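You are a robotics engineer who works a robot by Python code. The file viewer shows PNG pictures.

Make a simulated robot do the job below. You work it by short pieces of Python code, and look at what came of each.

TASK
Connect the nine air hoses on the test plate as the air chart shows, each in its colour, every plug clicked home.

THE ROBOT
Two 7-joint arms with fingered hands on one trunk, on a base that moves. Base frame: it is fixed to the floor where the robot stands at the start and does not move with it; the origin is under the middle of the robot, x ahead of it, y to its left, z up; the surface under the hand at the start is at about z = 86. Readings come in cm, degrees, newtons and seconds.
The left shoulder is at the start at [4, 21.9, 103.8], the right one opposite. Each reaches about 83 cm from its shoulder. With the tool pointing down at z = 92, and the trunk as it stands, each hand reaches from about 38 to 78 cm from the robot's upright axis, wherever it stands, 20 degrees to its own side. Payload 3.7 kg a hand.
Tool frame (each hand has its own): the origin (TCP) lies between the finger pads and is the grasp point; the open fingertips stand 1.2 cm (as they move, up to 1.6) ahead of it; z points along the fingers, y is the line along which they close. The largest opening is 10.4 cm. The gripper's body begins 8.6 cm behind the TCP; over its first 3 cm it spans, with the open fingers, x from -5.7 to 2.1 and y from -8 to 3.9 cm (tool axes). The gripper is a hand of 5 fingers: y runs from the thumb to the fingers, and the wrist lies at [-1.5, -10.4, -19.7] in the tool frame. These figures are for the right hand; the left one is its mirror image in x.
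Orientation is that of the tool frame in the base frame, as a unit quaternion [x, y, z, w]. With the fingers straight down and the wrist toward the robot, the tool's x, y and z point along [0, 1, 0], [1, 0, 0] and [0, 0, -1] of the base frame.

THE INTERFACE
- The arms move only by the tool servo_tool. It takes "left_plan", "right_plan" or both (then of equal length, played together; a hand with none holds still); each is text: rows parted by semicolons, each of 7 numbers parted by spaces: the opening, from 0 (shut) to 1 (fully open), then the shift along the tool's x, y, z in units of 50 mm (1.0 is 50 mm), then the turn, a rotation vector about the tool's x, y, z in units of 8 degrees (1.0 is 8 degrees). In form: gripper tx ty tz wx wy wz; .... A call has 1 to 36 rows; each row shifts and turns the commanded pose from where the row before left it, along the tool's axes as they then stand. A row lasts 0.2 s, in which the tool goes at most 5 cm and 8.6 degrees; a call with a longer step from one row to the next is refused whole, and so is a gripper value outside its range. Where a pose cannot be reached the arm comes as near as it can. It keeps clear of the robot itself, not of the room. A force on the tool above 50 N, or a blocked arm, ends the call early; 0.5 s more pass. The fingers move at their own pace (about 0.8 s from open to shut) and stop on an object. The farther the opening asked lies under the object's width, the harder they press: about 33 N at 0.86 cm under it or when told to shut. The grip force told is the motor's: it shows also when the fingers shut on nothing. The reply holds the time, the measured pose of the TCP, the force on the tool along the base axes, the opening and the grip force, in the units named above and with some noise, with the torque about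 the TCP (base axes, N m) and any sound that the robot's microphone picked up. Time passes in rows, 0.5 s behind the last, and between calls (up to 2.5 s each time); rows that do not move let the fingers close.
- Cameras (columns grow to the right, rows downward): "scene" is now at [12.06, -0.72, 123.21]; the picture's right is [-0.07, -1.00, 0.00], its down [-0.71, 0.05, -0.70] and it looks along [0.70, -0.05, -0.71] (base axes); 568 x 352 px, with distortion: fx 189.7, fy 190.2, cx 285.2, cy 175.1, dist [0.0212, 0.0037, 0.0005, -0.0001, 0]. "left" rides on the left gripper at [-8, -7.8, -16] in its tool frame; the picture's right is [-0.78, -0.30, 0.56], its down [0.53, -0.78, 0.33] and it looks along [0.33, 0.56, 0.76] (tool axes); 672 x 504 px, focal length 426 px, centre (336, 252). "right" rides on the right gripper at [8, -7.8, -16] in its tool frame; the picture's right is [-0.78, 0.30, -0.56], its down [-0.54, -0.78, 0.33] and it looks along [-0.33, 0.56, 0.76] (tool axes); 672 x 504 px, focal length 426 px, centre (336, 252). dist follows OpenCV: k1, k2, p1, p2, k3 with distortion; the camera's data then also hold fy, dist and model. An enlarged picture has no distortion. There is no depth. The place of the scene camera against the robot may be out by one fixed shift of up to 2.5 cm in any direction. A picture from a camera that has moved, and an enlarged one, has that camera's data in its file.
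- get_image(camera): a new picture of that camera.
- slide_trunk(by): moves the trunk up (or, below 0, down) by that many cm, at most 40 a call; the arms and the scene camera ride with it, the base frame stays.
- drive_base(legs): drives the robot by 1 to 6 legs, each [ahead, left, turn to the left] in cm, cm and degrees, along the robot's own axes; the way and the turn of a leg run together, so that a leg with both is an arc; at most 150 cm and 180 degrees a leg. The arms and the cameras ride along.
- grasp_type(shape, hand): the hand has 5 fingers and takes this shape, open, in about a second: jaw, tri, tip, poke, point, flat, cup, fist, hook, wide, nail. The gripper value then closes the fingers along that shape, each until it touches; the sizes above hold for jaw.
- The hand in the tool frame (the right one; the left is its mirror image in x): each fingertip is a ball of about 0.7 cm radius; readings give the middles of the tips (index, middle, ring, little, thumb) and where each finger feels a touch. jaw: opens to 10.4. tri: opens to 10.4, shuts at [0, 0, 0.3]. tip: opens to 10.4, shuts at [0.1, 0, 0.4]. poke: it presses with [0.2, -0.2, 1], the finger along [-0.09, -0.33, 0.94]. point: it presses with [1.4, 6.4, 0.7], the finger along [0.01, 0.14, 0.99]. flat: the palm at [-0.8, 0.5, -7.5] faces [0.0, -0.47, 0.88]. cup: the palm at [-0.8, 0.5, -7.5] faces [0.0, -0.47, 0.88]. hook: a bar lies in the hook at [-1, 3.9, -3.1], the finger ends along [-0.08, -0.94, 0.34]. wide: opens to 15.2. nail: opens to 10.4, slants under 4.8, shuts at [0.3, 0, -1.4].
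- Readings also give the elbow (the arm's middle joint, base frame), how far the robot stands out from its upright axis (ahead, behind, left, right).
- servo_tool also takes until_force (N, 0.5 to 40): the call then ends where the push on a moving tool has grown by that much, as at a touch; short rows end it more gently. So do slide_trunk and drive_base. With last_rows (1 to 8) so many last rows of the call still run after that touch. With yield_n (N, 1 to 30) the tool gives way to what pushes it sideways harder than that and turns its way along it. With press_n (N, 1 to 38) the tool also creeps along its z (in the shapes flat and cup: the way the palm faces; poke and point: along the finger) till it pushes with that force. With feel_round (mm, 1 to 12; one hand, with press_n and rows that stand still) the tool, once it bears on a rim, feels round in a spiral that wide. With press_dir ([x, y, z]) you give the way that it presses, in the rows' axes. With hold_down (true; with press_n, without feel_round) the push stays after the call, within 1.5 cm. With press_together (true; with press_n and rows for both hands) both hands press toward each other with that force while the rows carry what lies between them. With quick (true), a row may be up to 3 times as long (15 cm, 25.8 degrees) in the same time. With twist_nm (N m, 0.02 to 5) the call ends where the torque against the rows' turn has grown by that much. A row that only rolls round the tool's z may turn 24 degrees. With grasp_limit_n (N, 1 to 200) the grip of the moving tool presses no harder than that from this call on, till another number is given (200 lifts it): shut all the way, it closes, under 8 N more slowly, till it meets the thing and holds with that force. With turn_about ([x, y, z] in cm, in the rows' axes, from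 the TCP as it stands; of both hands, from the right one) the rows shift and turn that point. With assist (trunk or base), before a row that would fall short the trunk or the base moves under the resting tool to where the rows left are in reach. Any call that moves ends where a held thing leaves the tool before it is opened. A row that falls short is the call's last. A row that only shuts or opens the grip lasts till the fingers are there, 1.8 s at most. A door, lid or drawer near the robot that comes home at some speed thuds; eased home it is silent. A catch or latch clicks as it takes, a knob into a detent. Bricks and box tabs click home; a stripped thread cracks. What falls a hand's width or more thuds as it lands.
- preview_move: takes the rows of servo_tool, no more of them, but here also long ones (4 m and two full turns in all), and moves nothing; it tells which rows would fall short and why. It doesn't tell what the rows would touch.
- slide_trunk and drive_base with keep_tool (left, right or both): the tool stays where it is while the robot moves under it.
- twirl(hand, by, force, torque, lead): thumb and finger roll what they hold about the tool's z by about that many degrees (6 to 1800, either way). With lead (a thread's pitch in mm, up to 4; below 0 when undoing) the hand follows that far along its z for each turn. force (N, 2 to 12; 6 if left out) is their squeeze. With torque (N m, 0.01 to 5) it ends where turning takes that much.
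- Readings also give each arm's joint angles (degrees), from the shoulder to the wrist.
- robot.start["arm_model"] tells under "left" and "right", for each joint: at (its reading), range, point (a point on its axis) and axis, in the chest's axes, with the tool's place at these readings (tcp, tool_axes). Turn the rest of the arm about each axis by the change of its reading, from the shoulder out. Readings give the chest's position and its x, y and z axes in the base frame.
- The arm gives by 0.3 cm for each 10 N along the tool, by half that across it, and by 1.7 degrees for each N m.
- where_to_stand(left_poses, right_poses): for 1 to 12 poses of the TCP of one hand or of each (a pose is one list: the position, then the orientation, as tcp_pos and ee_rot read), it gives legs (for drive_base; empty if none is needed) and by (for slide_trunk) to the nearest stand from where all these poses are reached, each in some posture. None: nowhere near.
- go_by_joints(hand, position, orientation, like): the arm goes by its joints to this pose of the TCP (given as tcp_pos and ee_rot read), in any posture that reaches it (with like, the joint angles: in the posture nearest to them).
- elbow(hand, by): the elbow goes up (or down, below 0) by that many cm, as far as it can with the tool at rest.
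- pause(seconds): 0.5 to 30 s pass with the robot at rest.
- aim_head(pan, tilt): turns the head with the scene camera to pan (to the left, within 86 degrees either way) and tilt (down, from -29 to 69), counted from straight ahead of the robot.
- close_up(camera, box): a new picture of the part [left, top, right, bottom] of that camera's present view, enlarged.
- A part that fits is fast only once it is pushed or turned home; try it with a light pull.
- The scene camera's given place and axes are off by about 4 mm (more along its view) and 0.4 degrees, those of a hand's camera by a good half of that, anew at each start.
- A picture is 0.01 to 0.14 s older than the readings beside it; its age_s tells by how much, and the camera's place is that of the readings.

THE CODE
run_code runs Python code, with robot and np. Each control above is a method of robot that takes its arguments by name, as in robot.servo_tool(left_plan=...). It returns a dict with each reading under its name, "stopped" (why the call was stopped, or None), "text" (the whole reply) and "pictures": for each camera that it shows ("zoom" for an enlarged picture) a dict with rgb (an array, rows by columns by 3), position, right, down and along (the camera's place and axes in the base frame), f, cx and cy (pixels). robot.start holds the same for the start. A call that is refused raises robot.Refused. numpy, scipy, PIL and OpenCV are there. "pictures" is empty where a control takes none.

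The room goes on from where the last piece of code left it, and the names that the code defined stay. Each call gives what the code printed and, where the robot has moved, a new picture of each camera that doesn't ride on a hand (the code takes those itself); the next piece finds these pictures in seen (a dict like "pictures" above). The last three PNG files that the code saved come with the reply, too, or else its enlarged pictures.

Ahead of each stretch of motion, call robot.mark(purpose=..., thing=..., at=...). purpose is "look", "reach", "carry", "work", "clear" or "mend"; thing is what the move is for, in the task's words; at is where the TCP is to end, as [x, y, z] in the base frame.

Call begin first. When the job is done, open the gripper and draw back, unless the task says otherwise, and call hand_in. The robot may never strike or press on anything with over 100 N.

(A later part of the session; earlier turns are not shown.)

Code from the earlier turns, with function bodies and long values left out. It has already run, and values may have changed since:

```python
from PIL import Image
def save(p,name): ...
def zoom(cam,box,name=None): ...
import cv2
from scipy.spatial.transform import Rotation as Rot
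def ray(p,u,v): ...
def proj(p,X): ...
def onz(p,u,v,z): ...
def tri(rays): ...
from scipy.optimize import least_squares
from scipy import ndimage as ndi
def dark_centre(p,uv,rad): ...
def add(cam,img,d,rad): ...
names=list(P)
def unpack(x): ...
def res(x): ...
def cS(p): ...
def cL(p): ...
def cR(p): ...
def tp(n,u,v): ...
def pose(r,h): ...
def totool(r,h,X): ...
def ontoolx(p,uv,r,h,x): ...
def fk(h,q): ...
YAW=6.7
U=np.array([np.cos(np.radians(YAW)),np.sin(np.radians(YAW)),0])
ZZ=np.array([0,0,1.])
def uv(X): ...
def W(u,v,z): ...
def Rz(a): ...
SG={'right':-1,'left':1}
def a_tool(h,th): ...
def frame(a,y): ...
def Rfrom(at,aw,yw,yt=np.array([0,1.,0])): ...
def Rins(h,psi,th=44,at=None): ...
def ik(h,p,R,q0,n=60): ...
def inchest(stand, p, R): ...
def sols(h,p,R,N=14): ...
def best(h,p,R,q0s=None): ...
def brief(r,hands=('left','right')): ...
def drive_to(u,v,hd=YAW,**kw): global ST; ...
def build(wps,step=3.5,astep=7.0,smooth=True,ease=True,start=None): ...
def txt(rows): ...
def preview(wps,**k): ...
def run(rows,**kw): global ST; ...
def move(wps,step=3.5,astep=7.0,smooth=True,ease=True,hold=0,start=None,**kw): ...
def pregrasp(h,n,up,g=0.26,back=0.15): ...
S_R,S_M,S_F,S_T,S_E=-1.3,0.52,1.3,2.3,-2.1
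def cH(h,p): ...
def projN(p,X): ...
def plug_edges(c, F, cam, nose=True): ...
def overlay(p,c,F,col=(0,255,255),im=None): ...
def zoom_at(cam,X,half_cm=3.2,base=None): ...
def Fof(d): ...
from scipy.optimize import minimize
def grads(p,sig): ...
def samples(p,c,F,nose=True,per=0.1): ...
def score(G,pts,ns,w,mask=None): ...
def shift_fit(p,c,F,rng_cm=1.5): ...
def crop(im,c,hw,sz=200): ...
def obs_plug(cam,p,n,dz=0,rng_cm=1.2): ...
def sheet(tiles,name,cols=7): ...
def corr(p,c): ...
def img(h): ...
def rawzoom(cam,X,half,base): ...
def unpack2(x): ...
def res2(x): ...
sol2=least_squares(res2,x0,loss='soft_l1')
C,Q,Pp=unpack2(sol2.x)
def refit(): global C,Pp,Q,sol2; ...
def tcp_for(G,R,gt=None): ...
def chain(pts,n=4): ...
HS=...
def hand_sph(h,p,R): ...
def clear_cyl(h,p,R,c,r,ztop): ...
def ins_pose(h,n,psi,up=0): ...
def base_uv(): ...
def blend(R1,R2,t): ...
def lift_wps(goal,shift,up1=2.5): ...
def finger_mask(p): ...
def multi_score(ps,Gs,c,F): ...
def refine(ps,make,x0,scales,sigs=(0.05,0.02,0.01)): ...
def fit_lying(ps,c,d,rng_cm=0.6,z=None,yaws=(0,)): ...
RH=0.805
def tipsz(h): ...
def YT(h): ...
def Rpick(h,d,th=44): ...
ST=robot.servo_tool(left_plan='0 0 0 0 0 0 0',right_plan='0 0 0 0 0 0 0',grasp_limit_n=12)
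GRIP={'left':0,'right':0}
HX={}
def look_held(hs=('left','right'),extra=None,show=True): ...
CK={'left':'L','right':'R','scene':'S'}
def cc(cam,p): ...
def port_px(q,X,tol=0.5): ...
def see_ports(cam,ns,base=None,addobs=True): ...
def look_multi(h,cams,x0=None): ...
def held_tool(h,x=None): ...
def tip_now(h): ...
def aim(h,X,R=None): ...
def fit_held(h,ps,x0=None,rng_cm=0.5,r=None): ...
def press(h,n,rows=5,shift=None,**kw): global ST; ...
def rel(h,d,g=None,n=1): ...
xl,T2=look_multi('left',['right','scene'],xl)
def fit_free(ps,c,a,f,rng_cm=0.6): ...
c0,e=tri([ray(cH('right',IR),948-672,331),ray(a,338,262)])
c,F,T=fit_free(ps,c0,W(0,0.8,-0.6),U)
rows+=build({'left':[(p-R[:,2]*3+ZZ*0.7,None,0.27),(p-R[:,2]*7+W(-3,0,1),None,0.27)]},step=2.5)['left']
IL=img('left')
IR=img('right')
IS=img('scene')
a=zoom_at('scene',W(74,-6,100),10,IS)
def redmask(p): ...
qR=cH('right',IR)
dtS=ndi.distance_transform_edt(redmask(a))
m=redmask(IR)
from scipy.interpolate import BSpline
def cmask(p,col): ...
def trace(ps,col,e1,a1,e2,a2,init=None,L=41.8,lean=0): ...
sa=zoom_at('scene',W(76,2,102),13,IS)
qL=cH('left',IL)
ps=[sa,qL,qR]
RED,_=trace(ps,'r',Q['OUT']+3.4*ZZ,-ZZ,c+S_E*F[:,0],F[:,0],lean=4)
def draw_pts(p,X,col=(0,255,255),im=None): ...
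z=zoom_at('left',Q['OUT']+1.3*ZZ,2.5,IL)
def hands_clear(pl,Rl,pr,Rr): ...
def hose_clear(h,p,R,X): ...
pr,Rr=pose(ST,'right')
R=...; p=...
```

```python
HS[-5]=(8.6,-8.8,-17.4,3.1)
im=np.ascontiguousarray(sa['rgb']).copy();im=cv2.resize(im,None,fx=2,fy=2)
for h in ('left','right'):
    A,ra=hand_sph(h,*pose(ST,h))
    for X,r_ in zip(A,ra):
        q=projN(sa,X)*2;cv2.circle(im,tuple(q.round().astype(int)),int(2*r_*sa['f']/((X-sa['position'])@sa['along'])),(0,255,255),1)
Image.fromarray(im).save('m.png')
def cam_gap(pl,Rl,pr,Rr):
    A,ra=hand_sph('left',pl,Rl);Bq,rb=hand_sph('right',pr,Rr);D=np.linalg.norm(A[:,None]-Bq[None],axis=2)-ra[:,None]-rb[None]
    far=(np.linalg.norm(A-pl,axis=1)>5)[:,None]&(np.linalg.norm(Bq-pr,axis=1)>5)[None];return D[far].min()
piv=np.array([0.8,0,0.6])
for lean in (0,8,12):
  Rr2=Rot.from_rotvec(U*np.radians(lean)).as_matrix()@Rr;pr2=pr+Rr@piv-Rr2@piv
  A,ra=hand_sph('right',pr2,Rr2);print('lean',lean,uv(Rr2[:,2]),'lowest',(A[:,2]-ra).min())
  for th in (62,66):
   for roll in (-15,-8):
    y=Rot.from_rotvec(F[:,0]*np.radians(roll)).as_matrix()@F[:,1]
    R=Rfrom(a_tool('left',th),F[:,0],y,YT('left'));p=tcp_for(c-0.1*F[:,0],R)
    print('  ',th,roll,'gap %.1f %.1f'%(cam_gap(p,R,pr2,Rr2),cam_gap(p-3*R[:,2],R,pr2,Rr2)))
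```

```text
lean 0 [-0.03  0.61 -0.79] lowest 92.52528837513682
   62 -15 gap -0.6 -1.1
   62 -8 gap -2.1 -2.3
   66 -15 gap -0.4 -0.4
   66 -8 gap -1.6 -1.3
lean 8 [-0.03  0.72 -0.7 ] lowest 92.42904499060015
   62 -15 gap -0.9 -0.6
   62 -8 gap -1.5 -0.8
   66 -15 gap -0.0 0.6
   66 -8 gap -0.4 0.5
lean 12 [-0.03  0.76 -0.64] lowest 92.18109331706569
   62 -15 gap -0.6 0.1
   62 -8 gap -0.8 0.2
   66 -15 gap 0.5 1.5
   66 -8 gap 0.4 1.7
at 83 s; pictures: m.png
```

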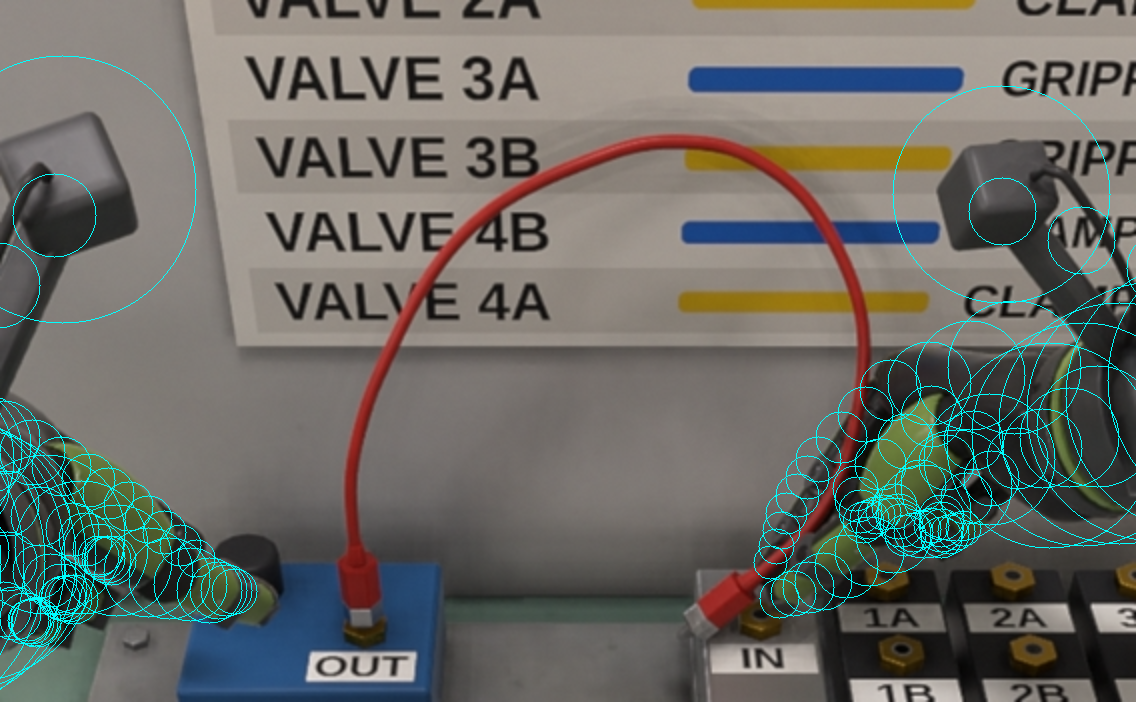

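```python
HS[-5]=(8.5,-8.6,-17.1,2.0)
th=67;y=Rot.from_rotvec(F[:,0]*np.radians(-13)).as_matrix()@F[:,1]
GL=np.array([-0.05,-0.05,0.36])
Rg=Rfrom(a_tool('left',th),F[:,0],y,YT('left'));pg=tcp_for(c-0.15*F[:,0],Rg,GL)
print(cam_gap(pg,Rg,pr,Rr),cam_gap(pg-3*Rg[:,2],Rg,pr,Rr))
pl,Rl=pose(ST,'left')
wp={'left':[(W(66,5,98),blend(Rl,Rg,0.55),0.27),(pg-3*Rg[:,2],Rg,0.27)]}
def path_poses(h,rows):
    p,R=pose(ST,h);out=[]
    for r_ in rows:
        p=p+R@np.array(r_[1:4])*5;R=R@Rot.from_rotvec(np.radians(np.array(r_[4:])*8)).as_matrix();out.append((p,R))
    return out
pp=path_poses('left',build(wp,step=2)['left'])
print([round(hose_clear('left',p,R,RED),1) for p,R in pp],[round(clear_cyl('left',p,R,Q['OUT'],0.8,95),1) for p,R in pp])
r=preview({'left':wp['left']+[(pg,Rg,0.27)]})
if 'every row is in reach' in r['text'] and min(hose_clear('left',p,R,RED) for p,R in pp)>0.5:
    robot.mark(purpose='mend',thing='loose red plug',at=pg.round(1).tolist())
    move(wp,step=2.5)
    ps=[zoom_at('left',c,3),zoom_at('right',c,3),zoom_at('scene',c,3.2)]
    c2,F2,T=fit_free(ps,c,F[:,0],F[:,1],0.4)
    c3,F3,T3=fit_free(ps[:1],c2,F2[:,0],F2[:,1],0.3)
    sheet(T+T3,'m.png',2)
```

```text
1.467411089772387 1.6295783833977584
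[np.float64(5.8), np.float64(5.0), np.float64(4.5), np.float64(4.4), np.float64(4.8), np.float64(4.8), np.float64(4.7), np.float64(4.6), np.float64(4.6), np.float64(3.9), np.float64(2.7), np.float64(2.1)] [np.float64(5.9), np.float64(5.2), np.float64(5.0), np.float64(5.3), np.float64(5.8), np.float64(6.2), np.float64(6.1), np.float64(5.7), np.float64(5.6), np.float64(5.7), np.float64(6.2), np.float64(6.5)]
9 rows: every row is in reach
left fingertips at the last pose, as now bent (base frame): [[75.7, 5.7, 93.2], [71.4, 6.8, 96.8], [70.3, 8.2, 96.9], [69.6, 9.4, 97.1], [71.7, 4.0, 92.2]]
t 88.6 stopped: None | base [4.05, 2.99, 6.7] chest z 117.8
  left uvz [72.83 -2.79 95.62] F [-0.7, 0.1, -0.5] T [0.0, -0.03, -0.01] w 2.94 gf 0.0 q [76, 5, -81, 65, 26, -63, 94]
  >> left joints allow a turn about the tool's z of: [50.0, -50.0]
   err left [ 0.15 -0.06  0.04] deg 0.2
free plug [73.43 -3.85 92.62] axis [-0.06  0.71 -0.7 ] flat [ 1.    0.06 -0.02] score 0.38
free plug [73.5  -3.9  92.61] axis [-0.04  0.7  -0.71] flat [1.   0.07 0.01] score 0.43
at 89 s; pictures: scene, m.png
```

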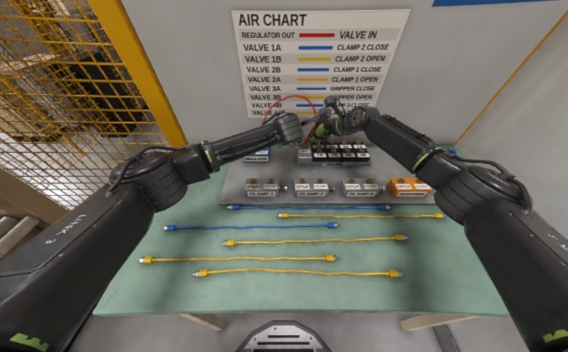

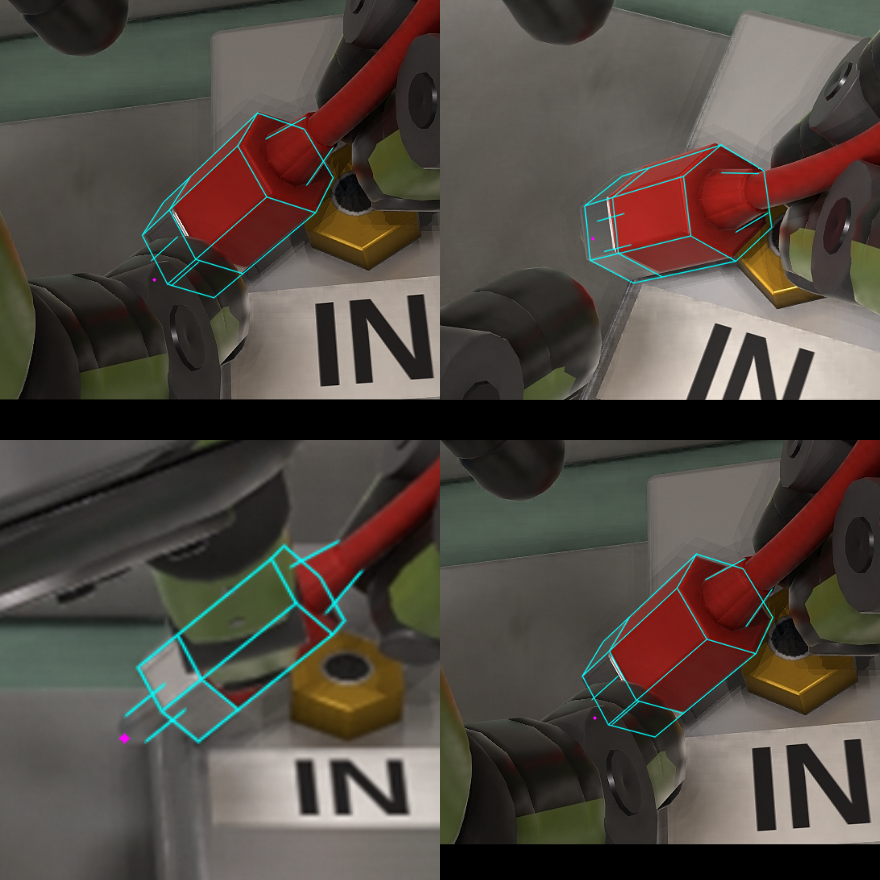

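```python
FO=[];FPT={}
def res3(x):
    n=len(sol2.x) if False else N2
    r=[res2(x[:n])];Cc,Qq,Pp=unpack2(x[:n]);keys=list(FPT)
    for cam,p,k,px in FO:
        X=x[n+3*keys.index(k):n+3*keys.index(k)+3] if k in FPT else Qq[k]+1.3*ZZ
        q=corr(p,Cc[cam]);dist=(X-q['position'])@q['along'];r.append((proj(q,X)-px)/q['f']*dist/0.03)
    return np.concatenate(r)
N2=len(sol2.x);XB=sol2.x.copy()
def refit():
    global XB,C,Q,Pp
    x=np.r_[XB,np.array([FPT[k] for k in FPT]).ravel()]
    s=least_squares(res3,x,loss='soft_l1',max_nfev=12)
    XB=s.x[:N2];C,Q,Pp=unpack2(XB)
    for i,k in enumerate(FPT): FPT[k]=s.x[N2+3*i:N2+3*i+3]
    print(C,'rms %.2f'%np.sqrt((s.fun**2).mean()),XB[21:23]);return s
def add_free(cam,k,c,F,half=3):
    p=rawzoom(cam,c,half,img(cam));q=cc(cam,p);c2,s=shift_fit(q,c,F,0.5);c2,s=shift_fit(q,c2,F,0.1)
    FO.append((CK[cam],{a:b for a,b in p.items() if a!='rgb'},k,projN(q,c2)));print(cam,k,uv(c2-c),'%.2f'%s)
    return crop(overlay(q,c2,F),projN(q,c2),2.8*q['f']/((c2-q['position'])@q['along']),330)
FPT['loose']=c.copy()
T=[add_free('left','loose',c,F2),add_free('right','loose',c,F2)]
# earlier scene view of the same loose plug
q=sa;c2,s=shift_fit(q,c,F2,0.4);print('scene',uv(c2-c),s)
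raw=dict(q);inv=None
def uncorr(q,cs):
    Rm=np.array([q['right'],q['down'],q['along']]).T@Rot.from_rotvec(np.radians(cs[3:6])).as_matrix().T
    p={a:b for a,b in q.items() if a!='rgb'};p['right'],p['down'],p['along']=Rm.T
    p['position']=q['position']-Rm@cs[:3]-(Rz(q.get('hd',0))@cs[6:9] if len(cs)>6 else 0);return p
print('hd' in sa)
FO.append(('S',dict(uncorr(sa,C['S']),hd=sa.get('hd',0)),'loose',projN(sa,c2)));FO[-1][1]['hd']=6.7
T.append(crop(overlay(sa,c2,F2),projN(sa,c2),50,330))
see_ports('left',['IN','1B','1A','2B']);see_ports('right',['1B','1A','2B'])
s=refit();print(s.fun[-6:],uv(FPT['loose']),uv(Q['IN']))
sheet(T,'m.png',3)
```

```text
left loose [-0.07 -0.16 -0.12] 0.46
right loose [-0.16 -0.02 -0.11] 0.58
scene [-0.01 -0.09 -0.01] 0.5734198817296984
False
left {'1B': [-0.09, 0.02]}
right {'1B': [-0.17, 0.12]}
{'L': array([-0.34, -0.1 ,  0.17, -0.16,  0.2 ,  0.15]), 'R': array([-0.02,  0.16,  0.17, -0.12,  0.17, -0.06]), 'S': array([ 0.03, -0.37,  0.32, -0.46,  0.16, -0.04,  0.06, -0.46, -1.03])} rms 0.79 [91.67 86.69]
[-1.37  0.24  0.03 -0.6   2.52  0.42] [73.52 -3.8  92.61] [74.11 -5.49 91.67]
at 89 s; pictures: m.png
```

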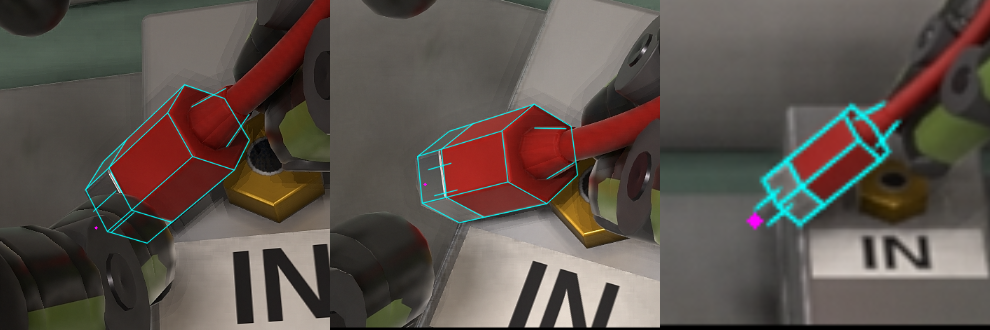

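```python
def zoom_at(cam,X,half_cm=3.2,base=None):
    if base is None: base=img(cam)
    p=rawzoom(cam,X,half_cm,base)
    return None if p is None else cc(cam,p)
for i in range(4):
    for cam in ('left','right'):
        b=img(cam);p=rawzoom(cam,Q['1B'],1.6,b);q=cc(cam,p);m=port_px(q,Q['1B'])
        print(cam,p['position'],np.round(p['along'],4).tolist(),m,uv(onz(q,*m,Q['1B'][2])-Q['1B']))
print(ST['right_tcp_pos'],ST['right_ee_rot'],qR['position'],IR['position'],IR['along'].tolist())
```

```text
left [ 62.53  -0.58 111.13] [0.6581, 0.3274, -0.6781] [336.2  254.69] [-0.  0.  0.]
right [ 67.66  -1.91 111.55] [0.4966, 0.2658, -0.8262] [339.98 270.18] [-0.08  0.01  0.  ]
left [ 62.53  -0.58 111.13] [0.6581, 0.3274, -0.6781] [336.19 254.69] [-0.  0.  0.]
right [ 67.66  -1.91 111.55] [0.4966, 0.2658, -0.8262] [339.97 270.18] [-0.08  0.01  0.  ]
left [ 62.53  -0.58 111.13] [0.6581, 0.3274, -0.6781] [336.19 254.7 ] [-0.  0.  0.]
right [ 67.66  -1.91 111.55] [0.4966, 0.2658, -0.8262] [339.98 270.16] [-0.08  0.01  0.  ]
left [ 62.53  -0.58 111.13] [0.6581, 0.3274, -0.6781] [336.19 254.67] [-0.  0.  0.]
right [ 67.66  -1.91 111.55] [0.4966, 0.2658, -0.8262] [339.96 270.15] [-0.08  0.01  0.  ]
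[74.34, 2.21, 93.62] [0.632, 0.702, 0.203, -0.256] [ 67.71  -1.82 111.27] [ 67.82  -1.9  111.57] [0.4996, 0.265, -0.8248]
at 89 s; pictures: 320_zoom.png, 322_zoom.png, 324_zoom.png
```

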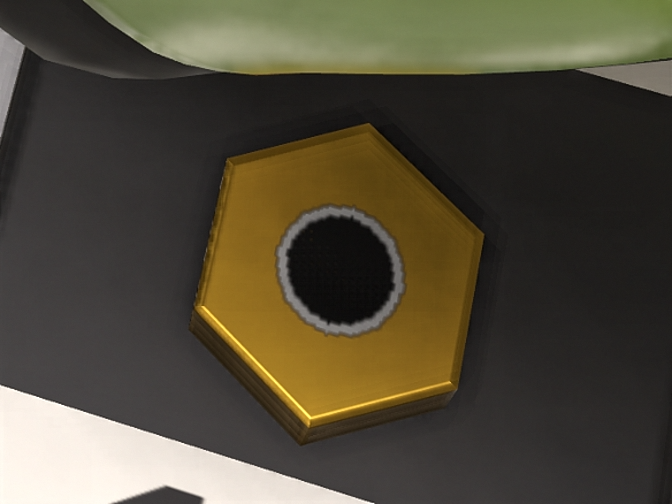

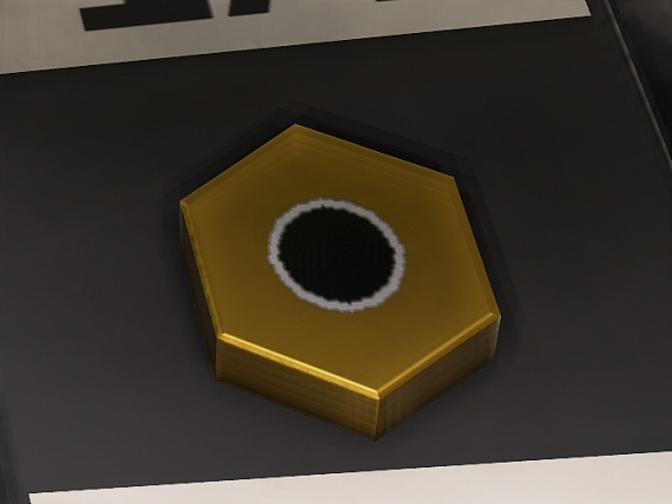

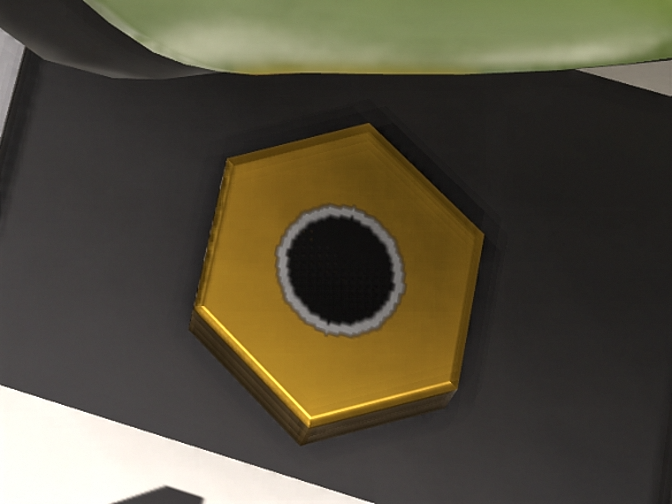

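```python
FO.pop();s=refit();c=FPT['loose'].copy();F=F2;print(uv(c),s.fun[-4:])
y=Rot.from_rotvec(F[:,0]*np.radians(-11)).as_matrix()@F[:,1]
Rg=Rfrom(a_tool('left',67),F[:,0],y,YT('left'));pg=tcp_for(c-0.1*F[:,0],Rg,GL)
print(uv(pg),cam_gap(pg,Rg,*pose(ST,'right')),'nail z',(pg+Rg@np.array([0,-1.8,1.35]))[2])
move({'left':[(pg,Rg,0.25)]},step=1.0,until_force=4)
ps=[zoom_at('left',c,3),zoom_at('right',c,3)]
c2,F2,T=fit_free(ps,c,F[:,0],F[:,1],0.3)
p,R=pose(ST,'left');print('in tool',R.T@(c2-p),R.T@F2[:,0],tipsz('left')[0])
sheet(T,'m.png',2)
```

```text
{'L': array([-0.32, -0.09,  0.18, -0.15,  0.19,  0.15]), 'R': array([-0.02,  0.19,  0.16, -0.1 ,  0.17, -0.05]), 'S': array([ 0.03, -0.37,  0.33, -0.44,  0.16, -0.04,  0.04, -0.47, -1.04])} rms 0.79 [91.68 86.69]
[73.41 -3.88 92.8 ] [-0.25 -0.12  0.2   0.2 ]
[73.37 -3.77 93.19] 0.957267030955931 nail z 91.67164123796249
t 90.2 stopped: None | base [4.05, 2.99, 6.7] chest z 117.8
  left uvz [73.12 -3.88 93.17] F [0.6, 0.9, 0.2] T [0.0, -0.01, -0.01] w 2.7 gf 0.0 q [75, 3, -80, 58, 32, -56, 87]
  >> left joints allow a turn about the tool's z of: [40.0, -40.0]
   err left [-0.25 -0.1  -0.02] deg 0.3
free plug [73.51 -3.77 92.53] axis [-0.07  0.72 -0.69] flat [ 1.    0.09 -0.  ] score 0.55
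in tool [0.27 0.3  0.65] [ 0.93 -0.    0.37] [[ 0.04  1.98  0.37]
 [ 0.01 -2.1   0.3 ]]
at 90 s; pictures: scene, m.png
```

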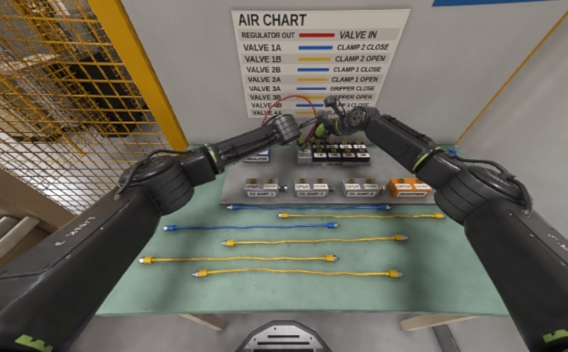

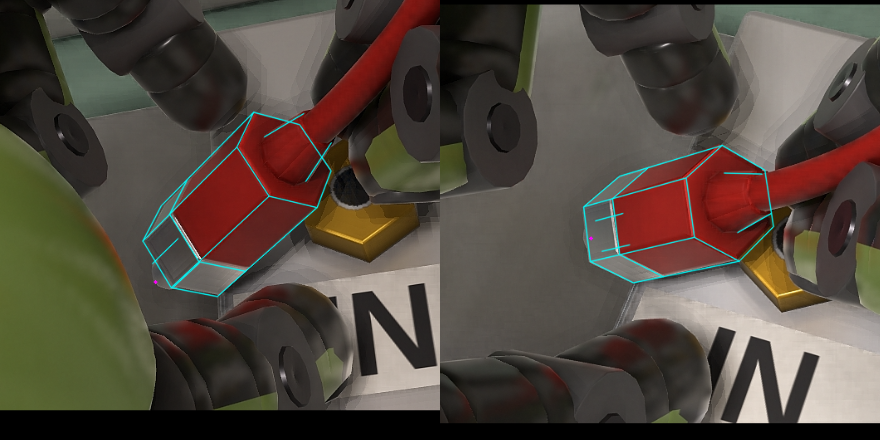

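```python
d=R@np.array([0.08,0.36,0.28])
run({'left':rel('left',d)+rel('left',0*d)+rel('left',0*d,g=0)},grasp_limit_n=12)
z=zoom_at('left',c2,2.8);z2=zoom_at('right',c2,2.8)
p,R=pose(ST,'left');print(tipsz('left')[0])
HX['left']=np.r_[0.1,0,0.4,67,0,10]
x,s,(cw,Fw),(ct,Ft)=fit_held('left',[z,z2],HX['left']);print(x,s,uv(cw),uv(Fw[:,0]),'n-offset',ct@np.array([-np.cos(np.radians(x[3])),0,np.sin(np.radians(x[3]))]))
HX['left']=x
Image.fromarray(np.hstack([overlay(z,cw,Fw),overlay(z2,cw,Fw)])).save('m.png')
```

```text
t 92.2 stopped: None | base [4.05, 2.99, 6.7] chest z 117.8
  left uvz [73.68 -3.74 92.94] F [0.4, 0.4, 0.2] T [-0.02, 0.0, 0.0] w 1.15 gf 11.9 q [75, 3, -80, 57, 32, -55, 86]
  >> left_touch: [[-0.07, 0.61, 0.42], -, -, -, [0.04, -0.64, 0.15]]
  >> left joints allow a turn about the tool's z of: [40.0, -40.0]
[[-0.11  1.17  0.38]
 [-0.02 -1.16  0.23]]
[-0.01 -0.27 -0.1  70.33 -1.5  27.22] 0.3822917567869665 [73.39 -3.78 92.99] [-0.1   0.75 -0.66] n-offset -0.09190756309601221
at 94 s; pictures: scene, m.png
```

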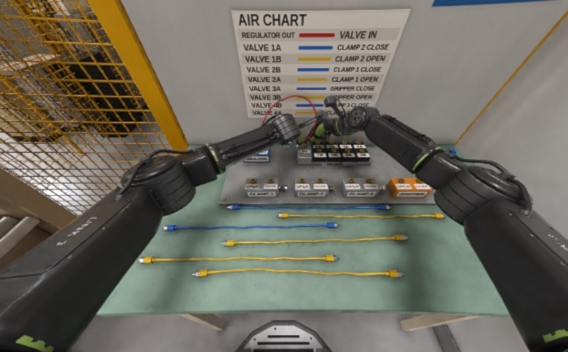

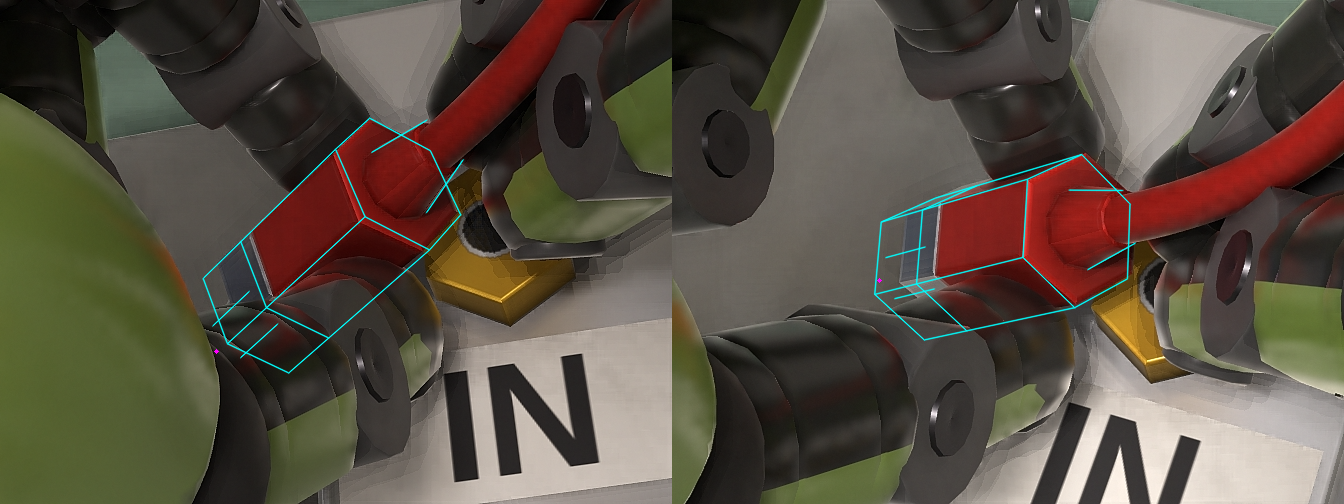

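```python
HX['left']=np.array([0.08,-0.1,0.28,66,0,27])
pl,Rl=pose(ST,'left');pr,Rr=pose(ST,'right')
Rt=Rins('left',8,66);pt,Rt,_=aim('left',Q['IN']+0.9*ZZ,Rt)
A,ra=hand_sph('left',pt-2*ZZ,Rt);print('lowest',uv(A[(A[:,2]-ra).argmin()]),(A[:,2]-ra).min(),'OUT plug',clear_cyl('left',pt-2*ZZ,Rt,Q['OUT'],0.8,99))
wp={'left':[(pl+0.3*ZZ,Rl,0),(pl+(pt-pl)*0.3+1.2*ZZ,blend(Rl,Rt,0.35),0),(pt,Rt,0)],
    'right':[(pr-2.5*Rr[:,2]-0.5*Rr[:,0],Rr,0.05),(pr+W(-1.5,-6,4),Rr,0.2),(pr+W(-3,-9,5),Rr,0.26)]}
r=preview(wp,step=2,astep=6)
if 'every row is in reach' in r['text']:
    robot.mark(purpose='carry',thing='red plug to VALVE IN',at=pt.round(1).tolist())
    move(wp,step=2,astep=6)
    bs={k:img(k) for k in ('left','right','scene')};cw=tip_now('left')[0]+2*ZZ
    ps=[zoom_at(k,cw,3,bs[k]) for k in ('left','right','scene')];ps=[q for q in ps if q is not None]
    print(tipsz('left')[0])
    x,s,(cw,Fw),(ct,Ft)=fit_held('left',ps,HX['left'],0.4);print(x,s,uv(cw),uv(Fw[:,0]),'tip-port',uv(cw+S_T*Fw[:,0]-Q['IN']))
    sheet([crop(overlay(q,cw,Fw),projN(q,cw+0.6*Fw[:,0]),3*q['f']/((cw-q['position'])@q['along']),440) for q in ps],'m.png',3)
```

```text
lowest [75.57  1.27 91.04] 90.09348115296189 OUT plug 1.5742416216867063
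11 rows: every row is in reach
left fingertips at the last pose, as now bent (base frame): [[75.4, 3.3, 95.1], [72.6, 8.9, 96.8], [72.0, 10.0, 95.5], [71.7, 10.9, 94.6], [73.0, 2.8, 95.0]]
right fingertips at the last pose, as now bent (base frame): [[72.4, -6.5, 98.6], [72.9, -11.1, 102.6], [72.8, -12.9, 102.2], [72.9, -14.1, 101.9], [72.1, -7.3, 98.0]]
t 99.9 stopped: None | base [4.05, 2.99, 6.7] chest z 117.54
  left uvz [74.07 -5.28 95.2 ] F [-0.3, -0.4, -0.8] T [0.0, -0.01, 0.02] w 0.96 gf 12.2 q [66, 12, -73, 54, 75, -14, 64]
  right uvz [ 71.21 -15.35  98.71] F [-0.6, 0.5, 0.0] T [0.04, -0.02, 0.0] w 2.5 gf 0.1 q [73, 39, -65, 66, 90, -50, 31]
  >> left_touch: [[-0.12, 0.68, 0.45], -, -, -, [0.01, -0.74, 0.29]]
  >> left joints allow a turn about the tool's z of: [0.0, -70.0]
  >> right joints allow a turn about the tool's z of: [80.0, -50.0]
   err left [-0.1  -0.03  0.13] deg 0.3
   err right [0.11 0.11 0.09] deg 0.0
[[-0.13  1.12  0.43]
 [ 0.   -1.25  0.26]]
[ 0.08  0.16  0.51 66.78  0.07 27.08] 0.295080809808674 [74.29 -5.69 94.92] [ 0.    0.01 -1.  ] tip-port [ 0.19 -0.18  0.94]
at 100 s; pictures: scene, m.png
```

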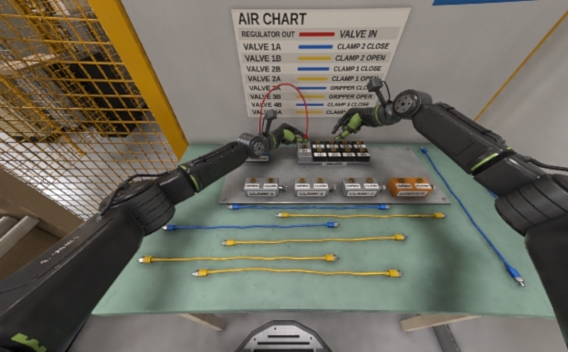

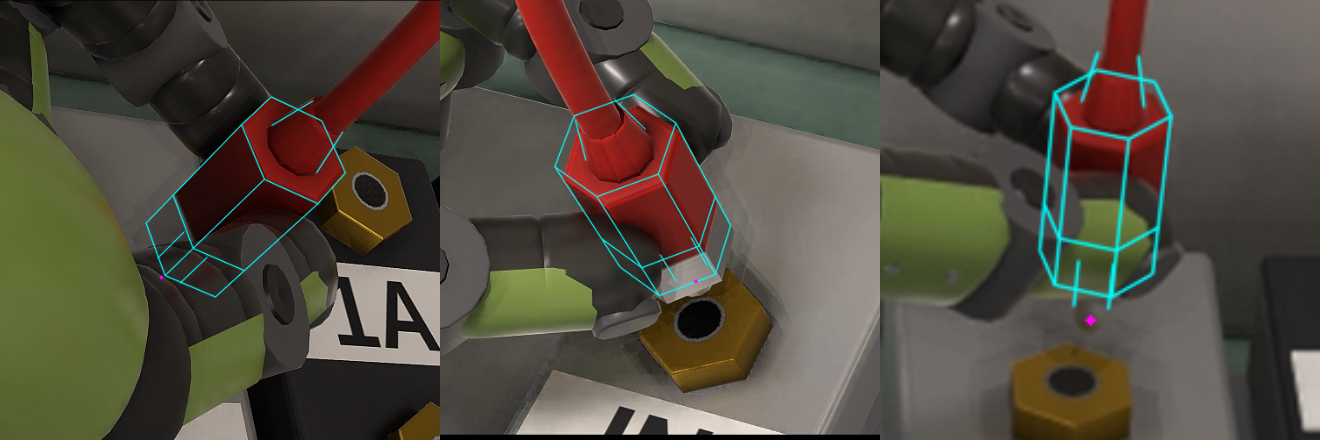

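```python
def softmask(p,col):
    im=cv2.GaussianBlur(np.asarray(p['rgb']).astype(np.float32),(0,0),0.8);r,g,b=im[...,0],im[...,1],im[...,2]
    sg=lambda x:1/(1+np.exp(-np.clip(x,-30,30)))
    if col=='r': return sg((np.log((r+3)/(np.maximum(g,b)+3))-0.72)*12)
    if col=='y': return sg((np.log((g+4)/(b+4))-0.85)*9)*sg((r/(g+1)-1.06)*30)
    return sg((np.log((b+4)/(r+4))-0.72)*10)*sg((b/(g+1)-1.25)*15)
def prep(p,col,sig):
    if '_M' not in p: p['_M']=softmask(p,col);p['_L']=np.log(np.asarray(p['rgb']).astype(np.float32).max(2)+10)
    M=cv2.GaussianBlur(p['_M'],(0,0),sig);Lm=cv2.GaussianBlur(p['_L'],(0,0),sig)
    k=sig*2.5/8
    return np.dstack([cv2.Sobel(M,cv2.CV_32F,1,0)*k,cv2.Sobel(M,cv2.CV_32F,0,1)*k,M]),np.dstack([cv2.Sobel(Lm,cv2.CV_32F,1,0)*k,cv2.Sobel(Lm,cv2.CV_32F,0,1)*k])
_an=np.radians(30+60*np.arange(6));_t=np.linspace(0.08,0.92,10)[:,None]
def model2(p,c,F):
    a,f,e=F.T;o=p['position']-c
    vx=RH*(np.outer(np.cos(_an),f)+np.outer(np.sin(_an),e));nn=np.outer(np.cos(_an+np.pi/6),f)+np.outer(np.sin(_an+np.pi/6),e)
    vis=(nn@o-RH*0.866)>0;rear=o@a<S_R;E=[];K=[]
    for i in range(6):
        j=(i+1)%6
        if vis[i] or vis[i-1]:
            sil=vis[i]!=vis[i-1]
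            E.append((vx[i]+S_R*a,vx[i]+S_M*a));K.append(0 if sil else 1)
            E.append((vx[i]+S_M*a,vx[i]+S_F*a));K.append(2)
        if vis[i] or rear: E.append((vx[i]+S_R*a,vx[j]+S_R*a));K.append(1 if (vis[i] and rear) else 0)
        if vis[i]:
            E.append((vx[i]+S_M*a,vx[j]+S_M*a));K.append(0)
            E.append((vx[i]+S_F*a,vx[j]+S_F*a));K.append(2)
    s=np.cross(a,o);s/=np.linalg.norm(s);w_=np.cross(s,a)
    if w_@o<0: w_=-w_
    for sg in (1,-1):
        E.append((sg*0.46*s+S_R*a,sg*0.29*s+S_E*a));K.append(3)
    if rear:
        tt=np.radians([-70,-35,0,35,70]);ar=np.outer(np.cos(tt),w_)+np.outer(np.sin(tt),s)
        for i in range(4): E.append((0.45*ar[i]+S_R*a,0.45*ar[i+1]+S_R*a));K.append(1)
    e2=projN(p,c+np.array(E));d=e2[:,1]-e2[:,0];L=np.linalg.norm(d,axis=1)+1e-9
    n=np.stack([-d[:,1],d[:,0]],1)/L[:,None];cen=projN(p,c+(S_R+S_M)/2*a)
    n*=np.sign(((e2.mean(1)-cen)*n).sum(1))[:,None]
    ppc=p['f']/(-o@p['along'])
    return (e2[:,None,0]+_t[None]*d[:,None]).reshape(-1,2),np.repeat(n,10,0),np.repeat(L/ppc/10,10),np.repeat(K,10)
def score2(G,pts,n,w,K):
    x=pts[...,0].astype(np.float32);y=pts[...,1].astype(np.float32)
    if x.ndim==1: x=x[None];y=y[None]
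    A=cv2.remap(G[0],x,y,cv2.INTER_LINEAR);B=cv2.remap(G[1],x,y,cv2.INTER_LINEAR)
    sm=-(A[...,0]*n[:,0]+A[...,1]*n[:,1])-np.abs(-A[...,0]*n[:,1]+A[...,1]*n[:,0])
    sl=np.tanh(np.maximum(np.abs(B[...,0]*n[:,0]+B[...,1]*n[:,1])-np.abs(-B[...,0]*n[:,1]+B[...,1]*n[:,0]),0)*4)
    m=A[...,2]
    s=np.where(K==0,np.maximum(sm,-0.2),np.where(K==1,0.8*sl*m*m,np.where(K==2,0.25*sl*(1-m),0.4*sl*np.minimum(2*m,1))))
    return (s*w).sum(1)
def ppc_of(p,c): return p['f']/((c-p['position'])@p['along'])
def shift2(p,G,c,F,rng_cm,stepc):
    ppc=ppc_of(p,c);pts,n,w,K=model2(p,c,F);g=np.arange(-rng_cm,rng_cm+1e-6,stepc)*ppc
    O=np.array(np.meshgrid(g,g)).reshape(2,-1).T;s=score2(G,pts[None]+O[:,None],n,w,K);o=O[s.argmax()]
    return c+(p['right']*o[0]+p['down']*o[1])/ppc,s.max()
def fit2(ps,col,c,F0,slack,rng_cm=0.5,tilts=(-8,0,8),rolls=(-20,-10,0,10,20,30),prior=None):
    """ps[0] is the best view. slack[i]: allowed image shift (cm), 0 for none"""
    def rot(r): return F0@Rot.from_euler('yzx',r,degrees=True).as_matrix()
    G=prep(ps[0],col,max(0.06*ppc_of(ps[0],c),0.8));cands=[]
    for r1 in tilts:
        for ro in rolls:
            c2,s=shift2(ps[0],G,c,rot([r1,0,ro]),rng_cm,0.07);cands.append((s,c2,[r1,0,ro]))
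    cands.sort(key=lambda t:-t[0]);free=[i for i in range(len(ps)) if slack[i]>0]
    def cen(x,i):
        if i in free: k=6+2*free.index(i);return x[:3]+ps[i]['right']*x[k]+ps[i]['down']*x[k+1]
        return x[:3]
    def cost(x,Gs):
        Fm=rot(x[3:6]);s=sum(score2(Gs[i],*model2(ps[i],cen(x,i),Fm))[0] for i in range(len(ps)))
        s-=sum(0.15*(x[6+2*k:8+2*k]**2).sum()/slack[i]**2 for k,i in enumerate(free))
        if prior: s-=prior(x[:3],Fm)
        return -s
    GG={sg:[prep(q,col,max(sg*ppc_of(q,c),0.8)) for q in ps] for sg in (0.08,0.035,0.015)}
    out=[]
    for s,c2,r in cands[:2]:
        x=np.r_[c2,r,np.zeros(2*len(free))];rd=c2-ps[0]['position'];rd/=np.linalg.norm(rd)
        ds=np.arange(-0.8,0.81,0.08);x[:3]+=rd*ds[np.argmin([cost(np.r_[c2+d*rd,x[3:]],GG[0.08]) for d in ds])]
        for sg in (0.08,0.035):
            sc=np.r_[[0.1]*3,4,4,5,[0.08]*2*len(free)]*sg/0.06
            o=minimize(cost,x,args=(GG[sg],),method='Nelder-Mead',options=dict(initial_simplex=np.vstack([x,x+np.diag(sc)]),xatol=1e-2,fatol=2e-3,maxfev=450,adaptive=True));x=o.x
        out.append((o.fun,x))
    x=min(out,key=lambda t:t[0])[1];sc=np.r_[[0.03]*3,1,1,1.5,[0.03]*2*len(free)]
    o=minimize(cost,x,args=(GG[0.015],),method='Nelder-Mead',options=dict(initial_simplex=np.vstack([x,x+np.diag(sc)]),xatol=1e-2,fatol=2e-3,maxfev=450,adaptive=True));x=o.x
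    Fm=rot(x[3:6]);ss=[round(float(score2(GG[0.035][i],*model2(ps[i],cen(x,i),Fm))[0]),1) for i in range(len(ps))]
    T=[crop(overlay(q,cen(x,i),Fm),projN(q,x[:3]+0.6*Fm[:,0]),3*ppc_of(q,x[:3]),440) for i,q in enumerate(ps)]
    return x[:3],Fm,ss,T,[cen(x,i) for i in range(len(ps))]
def register(q,near,rad=12):
    """shift the camera so that the ports seen in this picture fall on their known places"""
    ds=[]
    for n in names:
        if n in DONE or np.linalg.norm(Q[n]-near)>rad or (Q[n]-q['position'])@q['along']<3: continue
        px=projN(q,Q[n]);H,Wd=q['rgb'].shape[:2]
        if not(8<px[0]<Wd-8 and 8<px[1]<H-8): continue
        m=port_px(q,Q[n])
        if m is not None: ds.append((q['right']*(m-px)[0]+q['down']*(m-px)[1])/ppc_of(q,Q[n]))
    return (np.mean(ds,0),len(ds)) if ds else (np.zeros(3),0)
DONE={'OUT'}
import time
t0=time.time()
regs=[register(q,Q['IN']) for q in ps];print([(uv(d),n) for d,n in regs])
ps2=[dict(q,position=q['position']-d) for q,(d,n) in zip(ps,regs)]
c2,F2,ss,T,cs=fit2(ps2,'r',cw,Fw,[0 if n else 0.12 for d,n in regs])
print(uv(c2),uv(F2[:,0]),ss,'tip-port',uv(c2+S_T*F2[:,0]-Q['IN']),time.time()-t0)
sheet(T,'m.png',3)
```

```text
[(array([ 0.1 , -0.03,  0.12]), 1), (array([ 0.01, -0.01,  0.  ]), 1), (array([0.02, 0.02, 0.02]), 3)]
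[74.24 -5.7  94.73] [-0.    0.03 -1.  ] [6.4, 6.3, 3.7] tip-port [ 0.14 -0.15  0.75] 6.275163173675537
at 100 s; pictures: m.png
```

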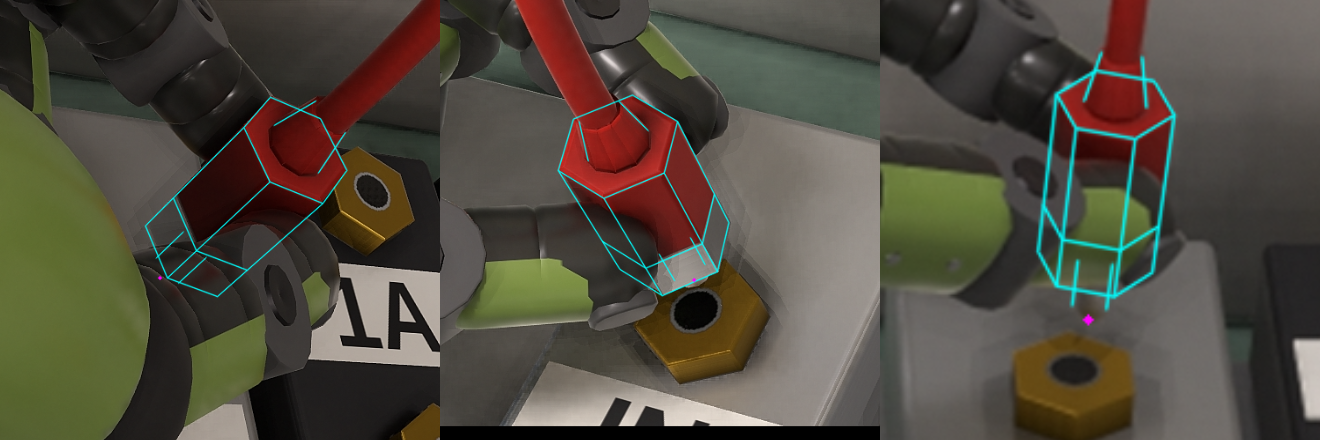

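```python
def set_held(h,cw,Fw):
    p,R=pose(ST,h);HT[h]=(R.T@(cw-p),R.T@Fw)
HT={}
def held_tool(h,x=None):
    if x is None: return HT[h]
    F=frame(a_tool(h,x[3]),np.array([0,1.,0]))@Rot.from_euler('zx',[x[4],x[5]],degrees=True).as_matrix()
    return np.array(x[:3]),F
def held_info(h):
    c,F=HT[h];a=F[:,0];th=np.degrees(np.arctan2(SG[h]*a[0],a[2]));n=np.array([-SG[h]*a[2],0,abs(a[0])]);n/=np.linalg.norm(n)
    T=np.array(ST[h+'_fingertips'])[[0,4]]
    return 'theta %.0f side %.0f | n-off plug %.2f tips %s | along %.2f y %.2f'%(th,np.degrees(np.arcsin(a[1])),c@n,(T@n).round(2),(c-T.mean(0))@a,c[1])
def enter(h,n,depth=0.55):
    move({h:[aim(h,Q[n]+0.3*ZZ)]},step=0.5,astep=3,ease=False)
    if ST['stopped']: return False
    e=tip_now(h)[0]-Q[n];print('   tip-port',uv(e))
    move({h:[aim(h,Q[n]+0.1*ZZ),aim(h,Q[n]-depth*ZZ)]},step=0.3,astep=3,ease=False,until_force=4)
    e=tip_now(h)[0]-Q[n];print('   tip-port',uv(e))
    return e[2]<-0.25 and 'left the tool' not in (ST['stopped'] or '')
set_held('left',c2,F2);print(held_info('left'))
robot.mark(purpose='work',thing='red plug into VALVE IN',at=aim('left',Q['IN']-ZZ)[0].round(1).tolist())
if enter('left','IN'):
    press('left',18,6,grasp_limit_n=20);print('   tip-port',uv(tip_now('left')[0]-Q['IN']))
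bs={k:img(k) for k in ('left','right','scene')}
ps=[zoom_at(k,Q['IN']+1.3*ZZ,3,bs[k]) for k in ('left','right','scene')]
sheet([crop(np.asarray(q['rgb']),projN(q,Q['IN']+ZZ),3*ppc_of(q,Q['IN']),440) for q in ps],'m.png',3)
```

```text
theta 68 side 0 | n-off plug 0.45 tips [0.45 0.24] | along 0.39 y 0.11
t 100.7 stopped: None | base [4.05, 2.99, 6.7] chest z 117.54
  left uvz [74.04 -5.13 94.64] F [0.3, -0.6, -1.1] T [-0.01, 0.01, 0.0] w 0.96 gf 12.0 q [65, 12, -73, 54, 79, -13, 60]
  >> left_touch: [[-0.11, 0.77, 0.4], -, -, -, [-0.02, -0.73, 0.17]]
  >> left joints allow a turn about the tool's z of: [0.0, -70.0]
   err left [ 0.11 -0.08 -0.1 ] deg 0.5
   tip-port [ 0.1  -0.06  0.2 ]
t 101.6 stopped: None | base [4.06, 2.99, 6.7] chest z 117.54
  left uvz [73.85 -5.04 94.1 ] F [0.8, -0.4, 1.6] T [0.01, -0.07, 0.0] w 0.96 gf 12.4 q [64, 12, -72, 53, 83, -12, 55]
  >> left_touch: [[-0.08, 0.74, 0.41], -, -, -, [0.0, -0.73, 0.26]]
  >> left joints allow a turn about the tool's z of: [0.0, 0.0]
   err left [-0.08  0.02  0.21] deg 0.5
   tip-port [-0.07 -0.01 -0.34]
t 103.2 stopped: None | base [4.06, 2.99, 6.7] chest z 117.55
  left uvz [73.87 -4.84 93.16] F [3.7, 0.9, 12.9] T [-0.04, -0.08, -0.04] w 0.92 gf 20.4 q [62, 10, -70, 51, 89, -11, 46]
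  >> left_touch: [[-0.04, 0.63, 0.4], -, -, -, [-0.17, -0.7, 0.27]]
  >> left joints allow a turn about the tool's z of: [0.0, 0.0]
  >> heard: snap
   moved [ 0.02  0.2  -0.94]
   tip-port [-0.03  0.17 -1.27]
at 103 s; pictures: scene, m.png
```

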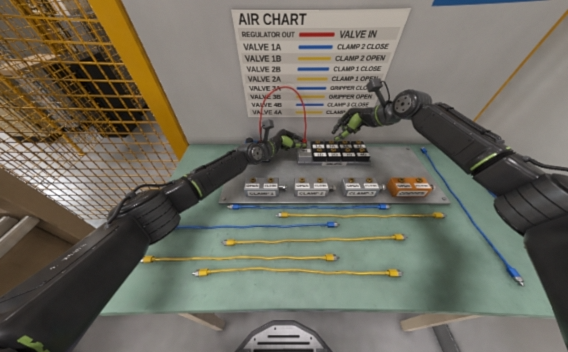

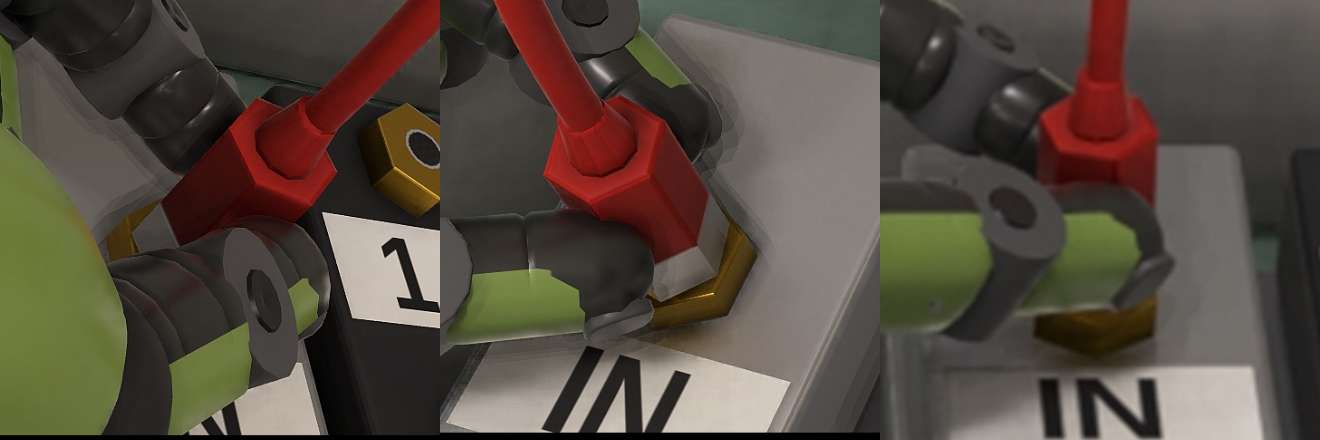

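```python
def pull_check(h,n):
    robot.mark(purpose='work',thing='light pull on the plug in '+n,at=pose(ST,h)[0].round(1).tolist())
    f=ST[h+'_force'][2];z0=pose(ST,h)[0][2]
    run({h:rel(h,(f/10+0.45)*ZZ,n=3)+rel(h,0*ZZ,n=2)})
    print('   pull %.1f N, rose %.2f'%(-ST[h+'_force'][2],pose(ST,h)[0][2]-z0))
    return ST[h+'_force'][2]
f=pull_check('left','VALVE IN')
if f<-2:
    DONE.add('IN')
    p,R=pose(ST,'left')
    R2=blend(R,Rins('left',0,30),0.8)
    wp={'left':[(p-R[:,2]*2.8+0.8*ZZ,R,0.25),(p+W(-5,4,3.5),blend(R,R2,0.3),0.25),(p+W(-12,10,6),R2,0.25)]}
    rows=build(wp,step=2.5)['left']
    pp=path_poses('left',rows);print([round(float(clear_cyl('left',a,b,Q['OUT'],0.5,103)),1) for a,b in pp])
    for r_ in rows: r_[0]=0.25
    robot.mark(purpose='clear',thing='red hose',at=wp['left'][-1][0].round(1).tolist())
    run({'left':rel('left',f/10*ZZ,g=0.25)+rel('left',0*ZZ,g=0.25)+rows})
    a=zoom_at('scene',W(74,0,100),13);save(a,'m.png')
```

```text
t 104.2 stopped: None | base [4.05, 2.99, 6.7] chest z 117.61
  left uvz [73.75 -4.98 93.39] F [0.8, -1.9, -8.2] T [0.02, 0.04, 0.0] w 0.86 gf 19.8 q [64, 12, -72, 53, 81, -12, 57]
  >> left_touch: [[-0.18, 0.74, 0.36], -, -, -, [0.12, -0.72, 0.22]]
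  >> left joints allow a turn about the tool's z of: [0.0, 0.0]
   pull 8.2 N, rose 0.23
[1.3, 0.6, 1.1, 2.3, 3.3, 4.4, 5.7, 6.8, 7.3]
t 107.5 stopped: None | base [4.05, 2.99, 6.7] chest z 117.48
  left uvz [61.82  5.04 99.01] F [0.8, 0.4, 1.2] T [0.02, 0.0, -0.01] w 2.79 gf 0.0 q [73, 37, -74, 99, 55, -50, 81]
  >> left joints allow a turn about the tool's z of: [30.0, -130.0]
at 108 s; pictures: scene, m.png
```

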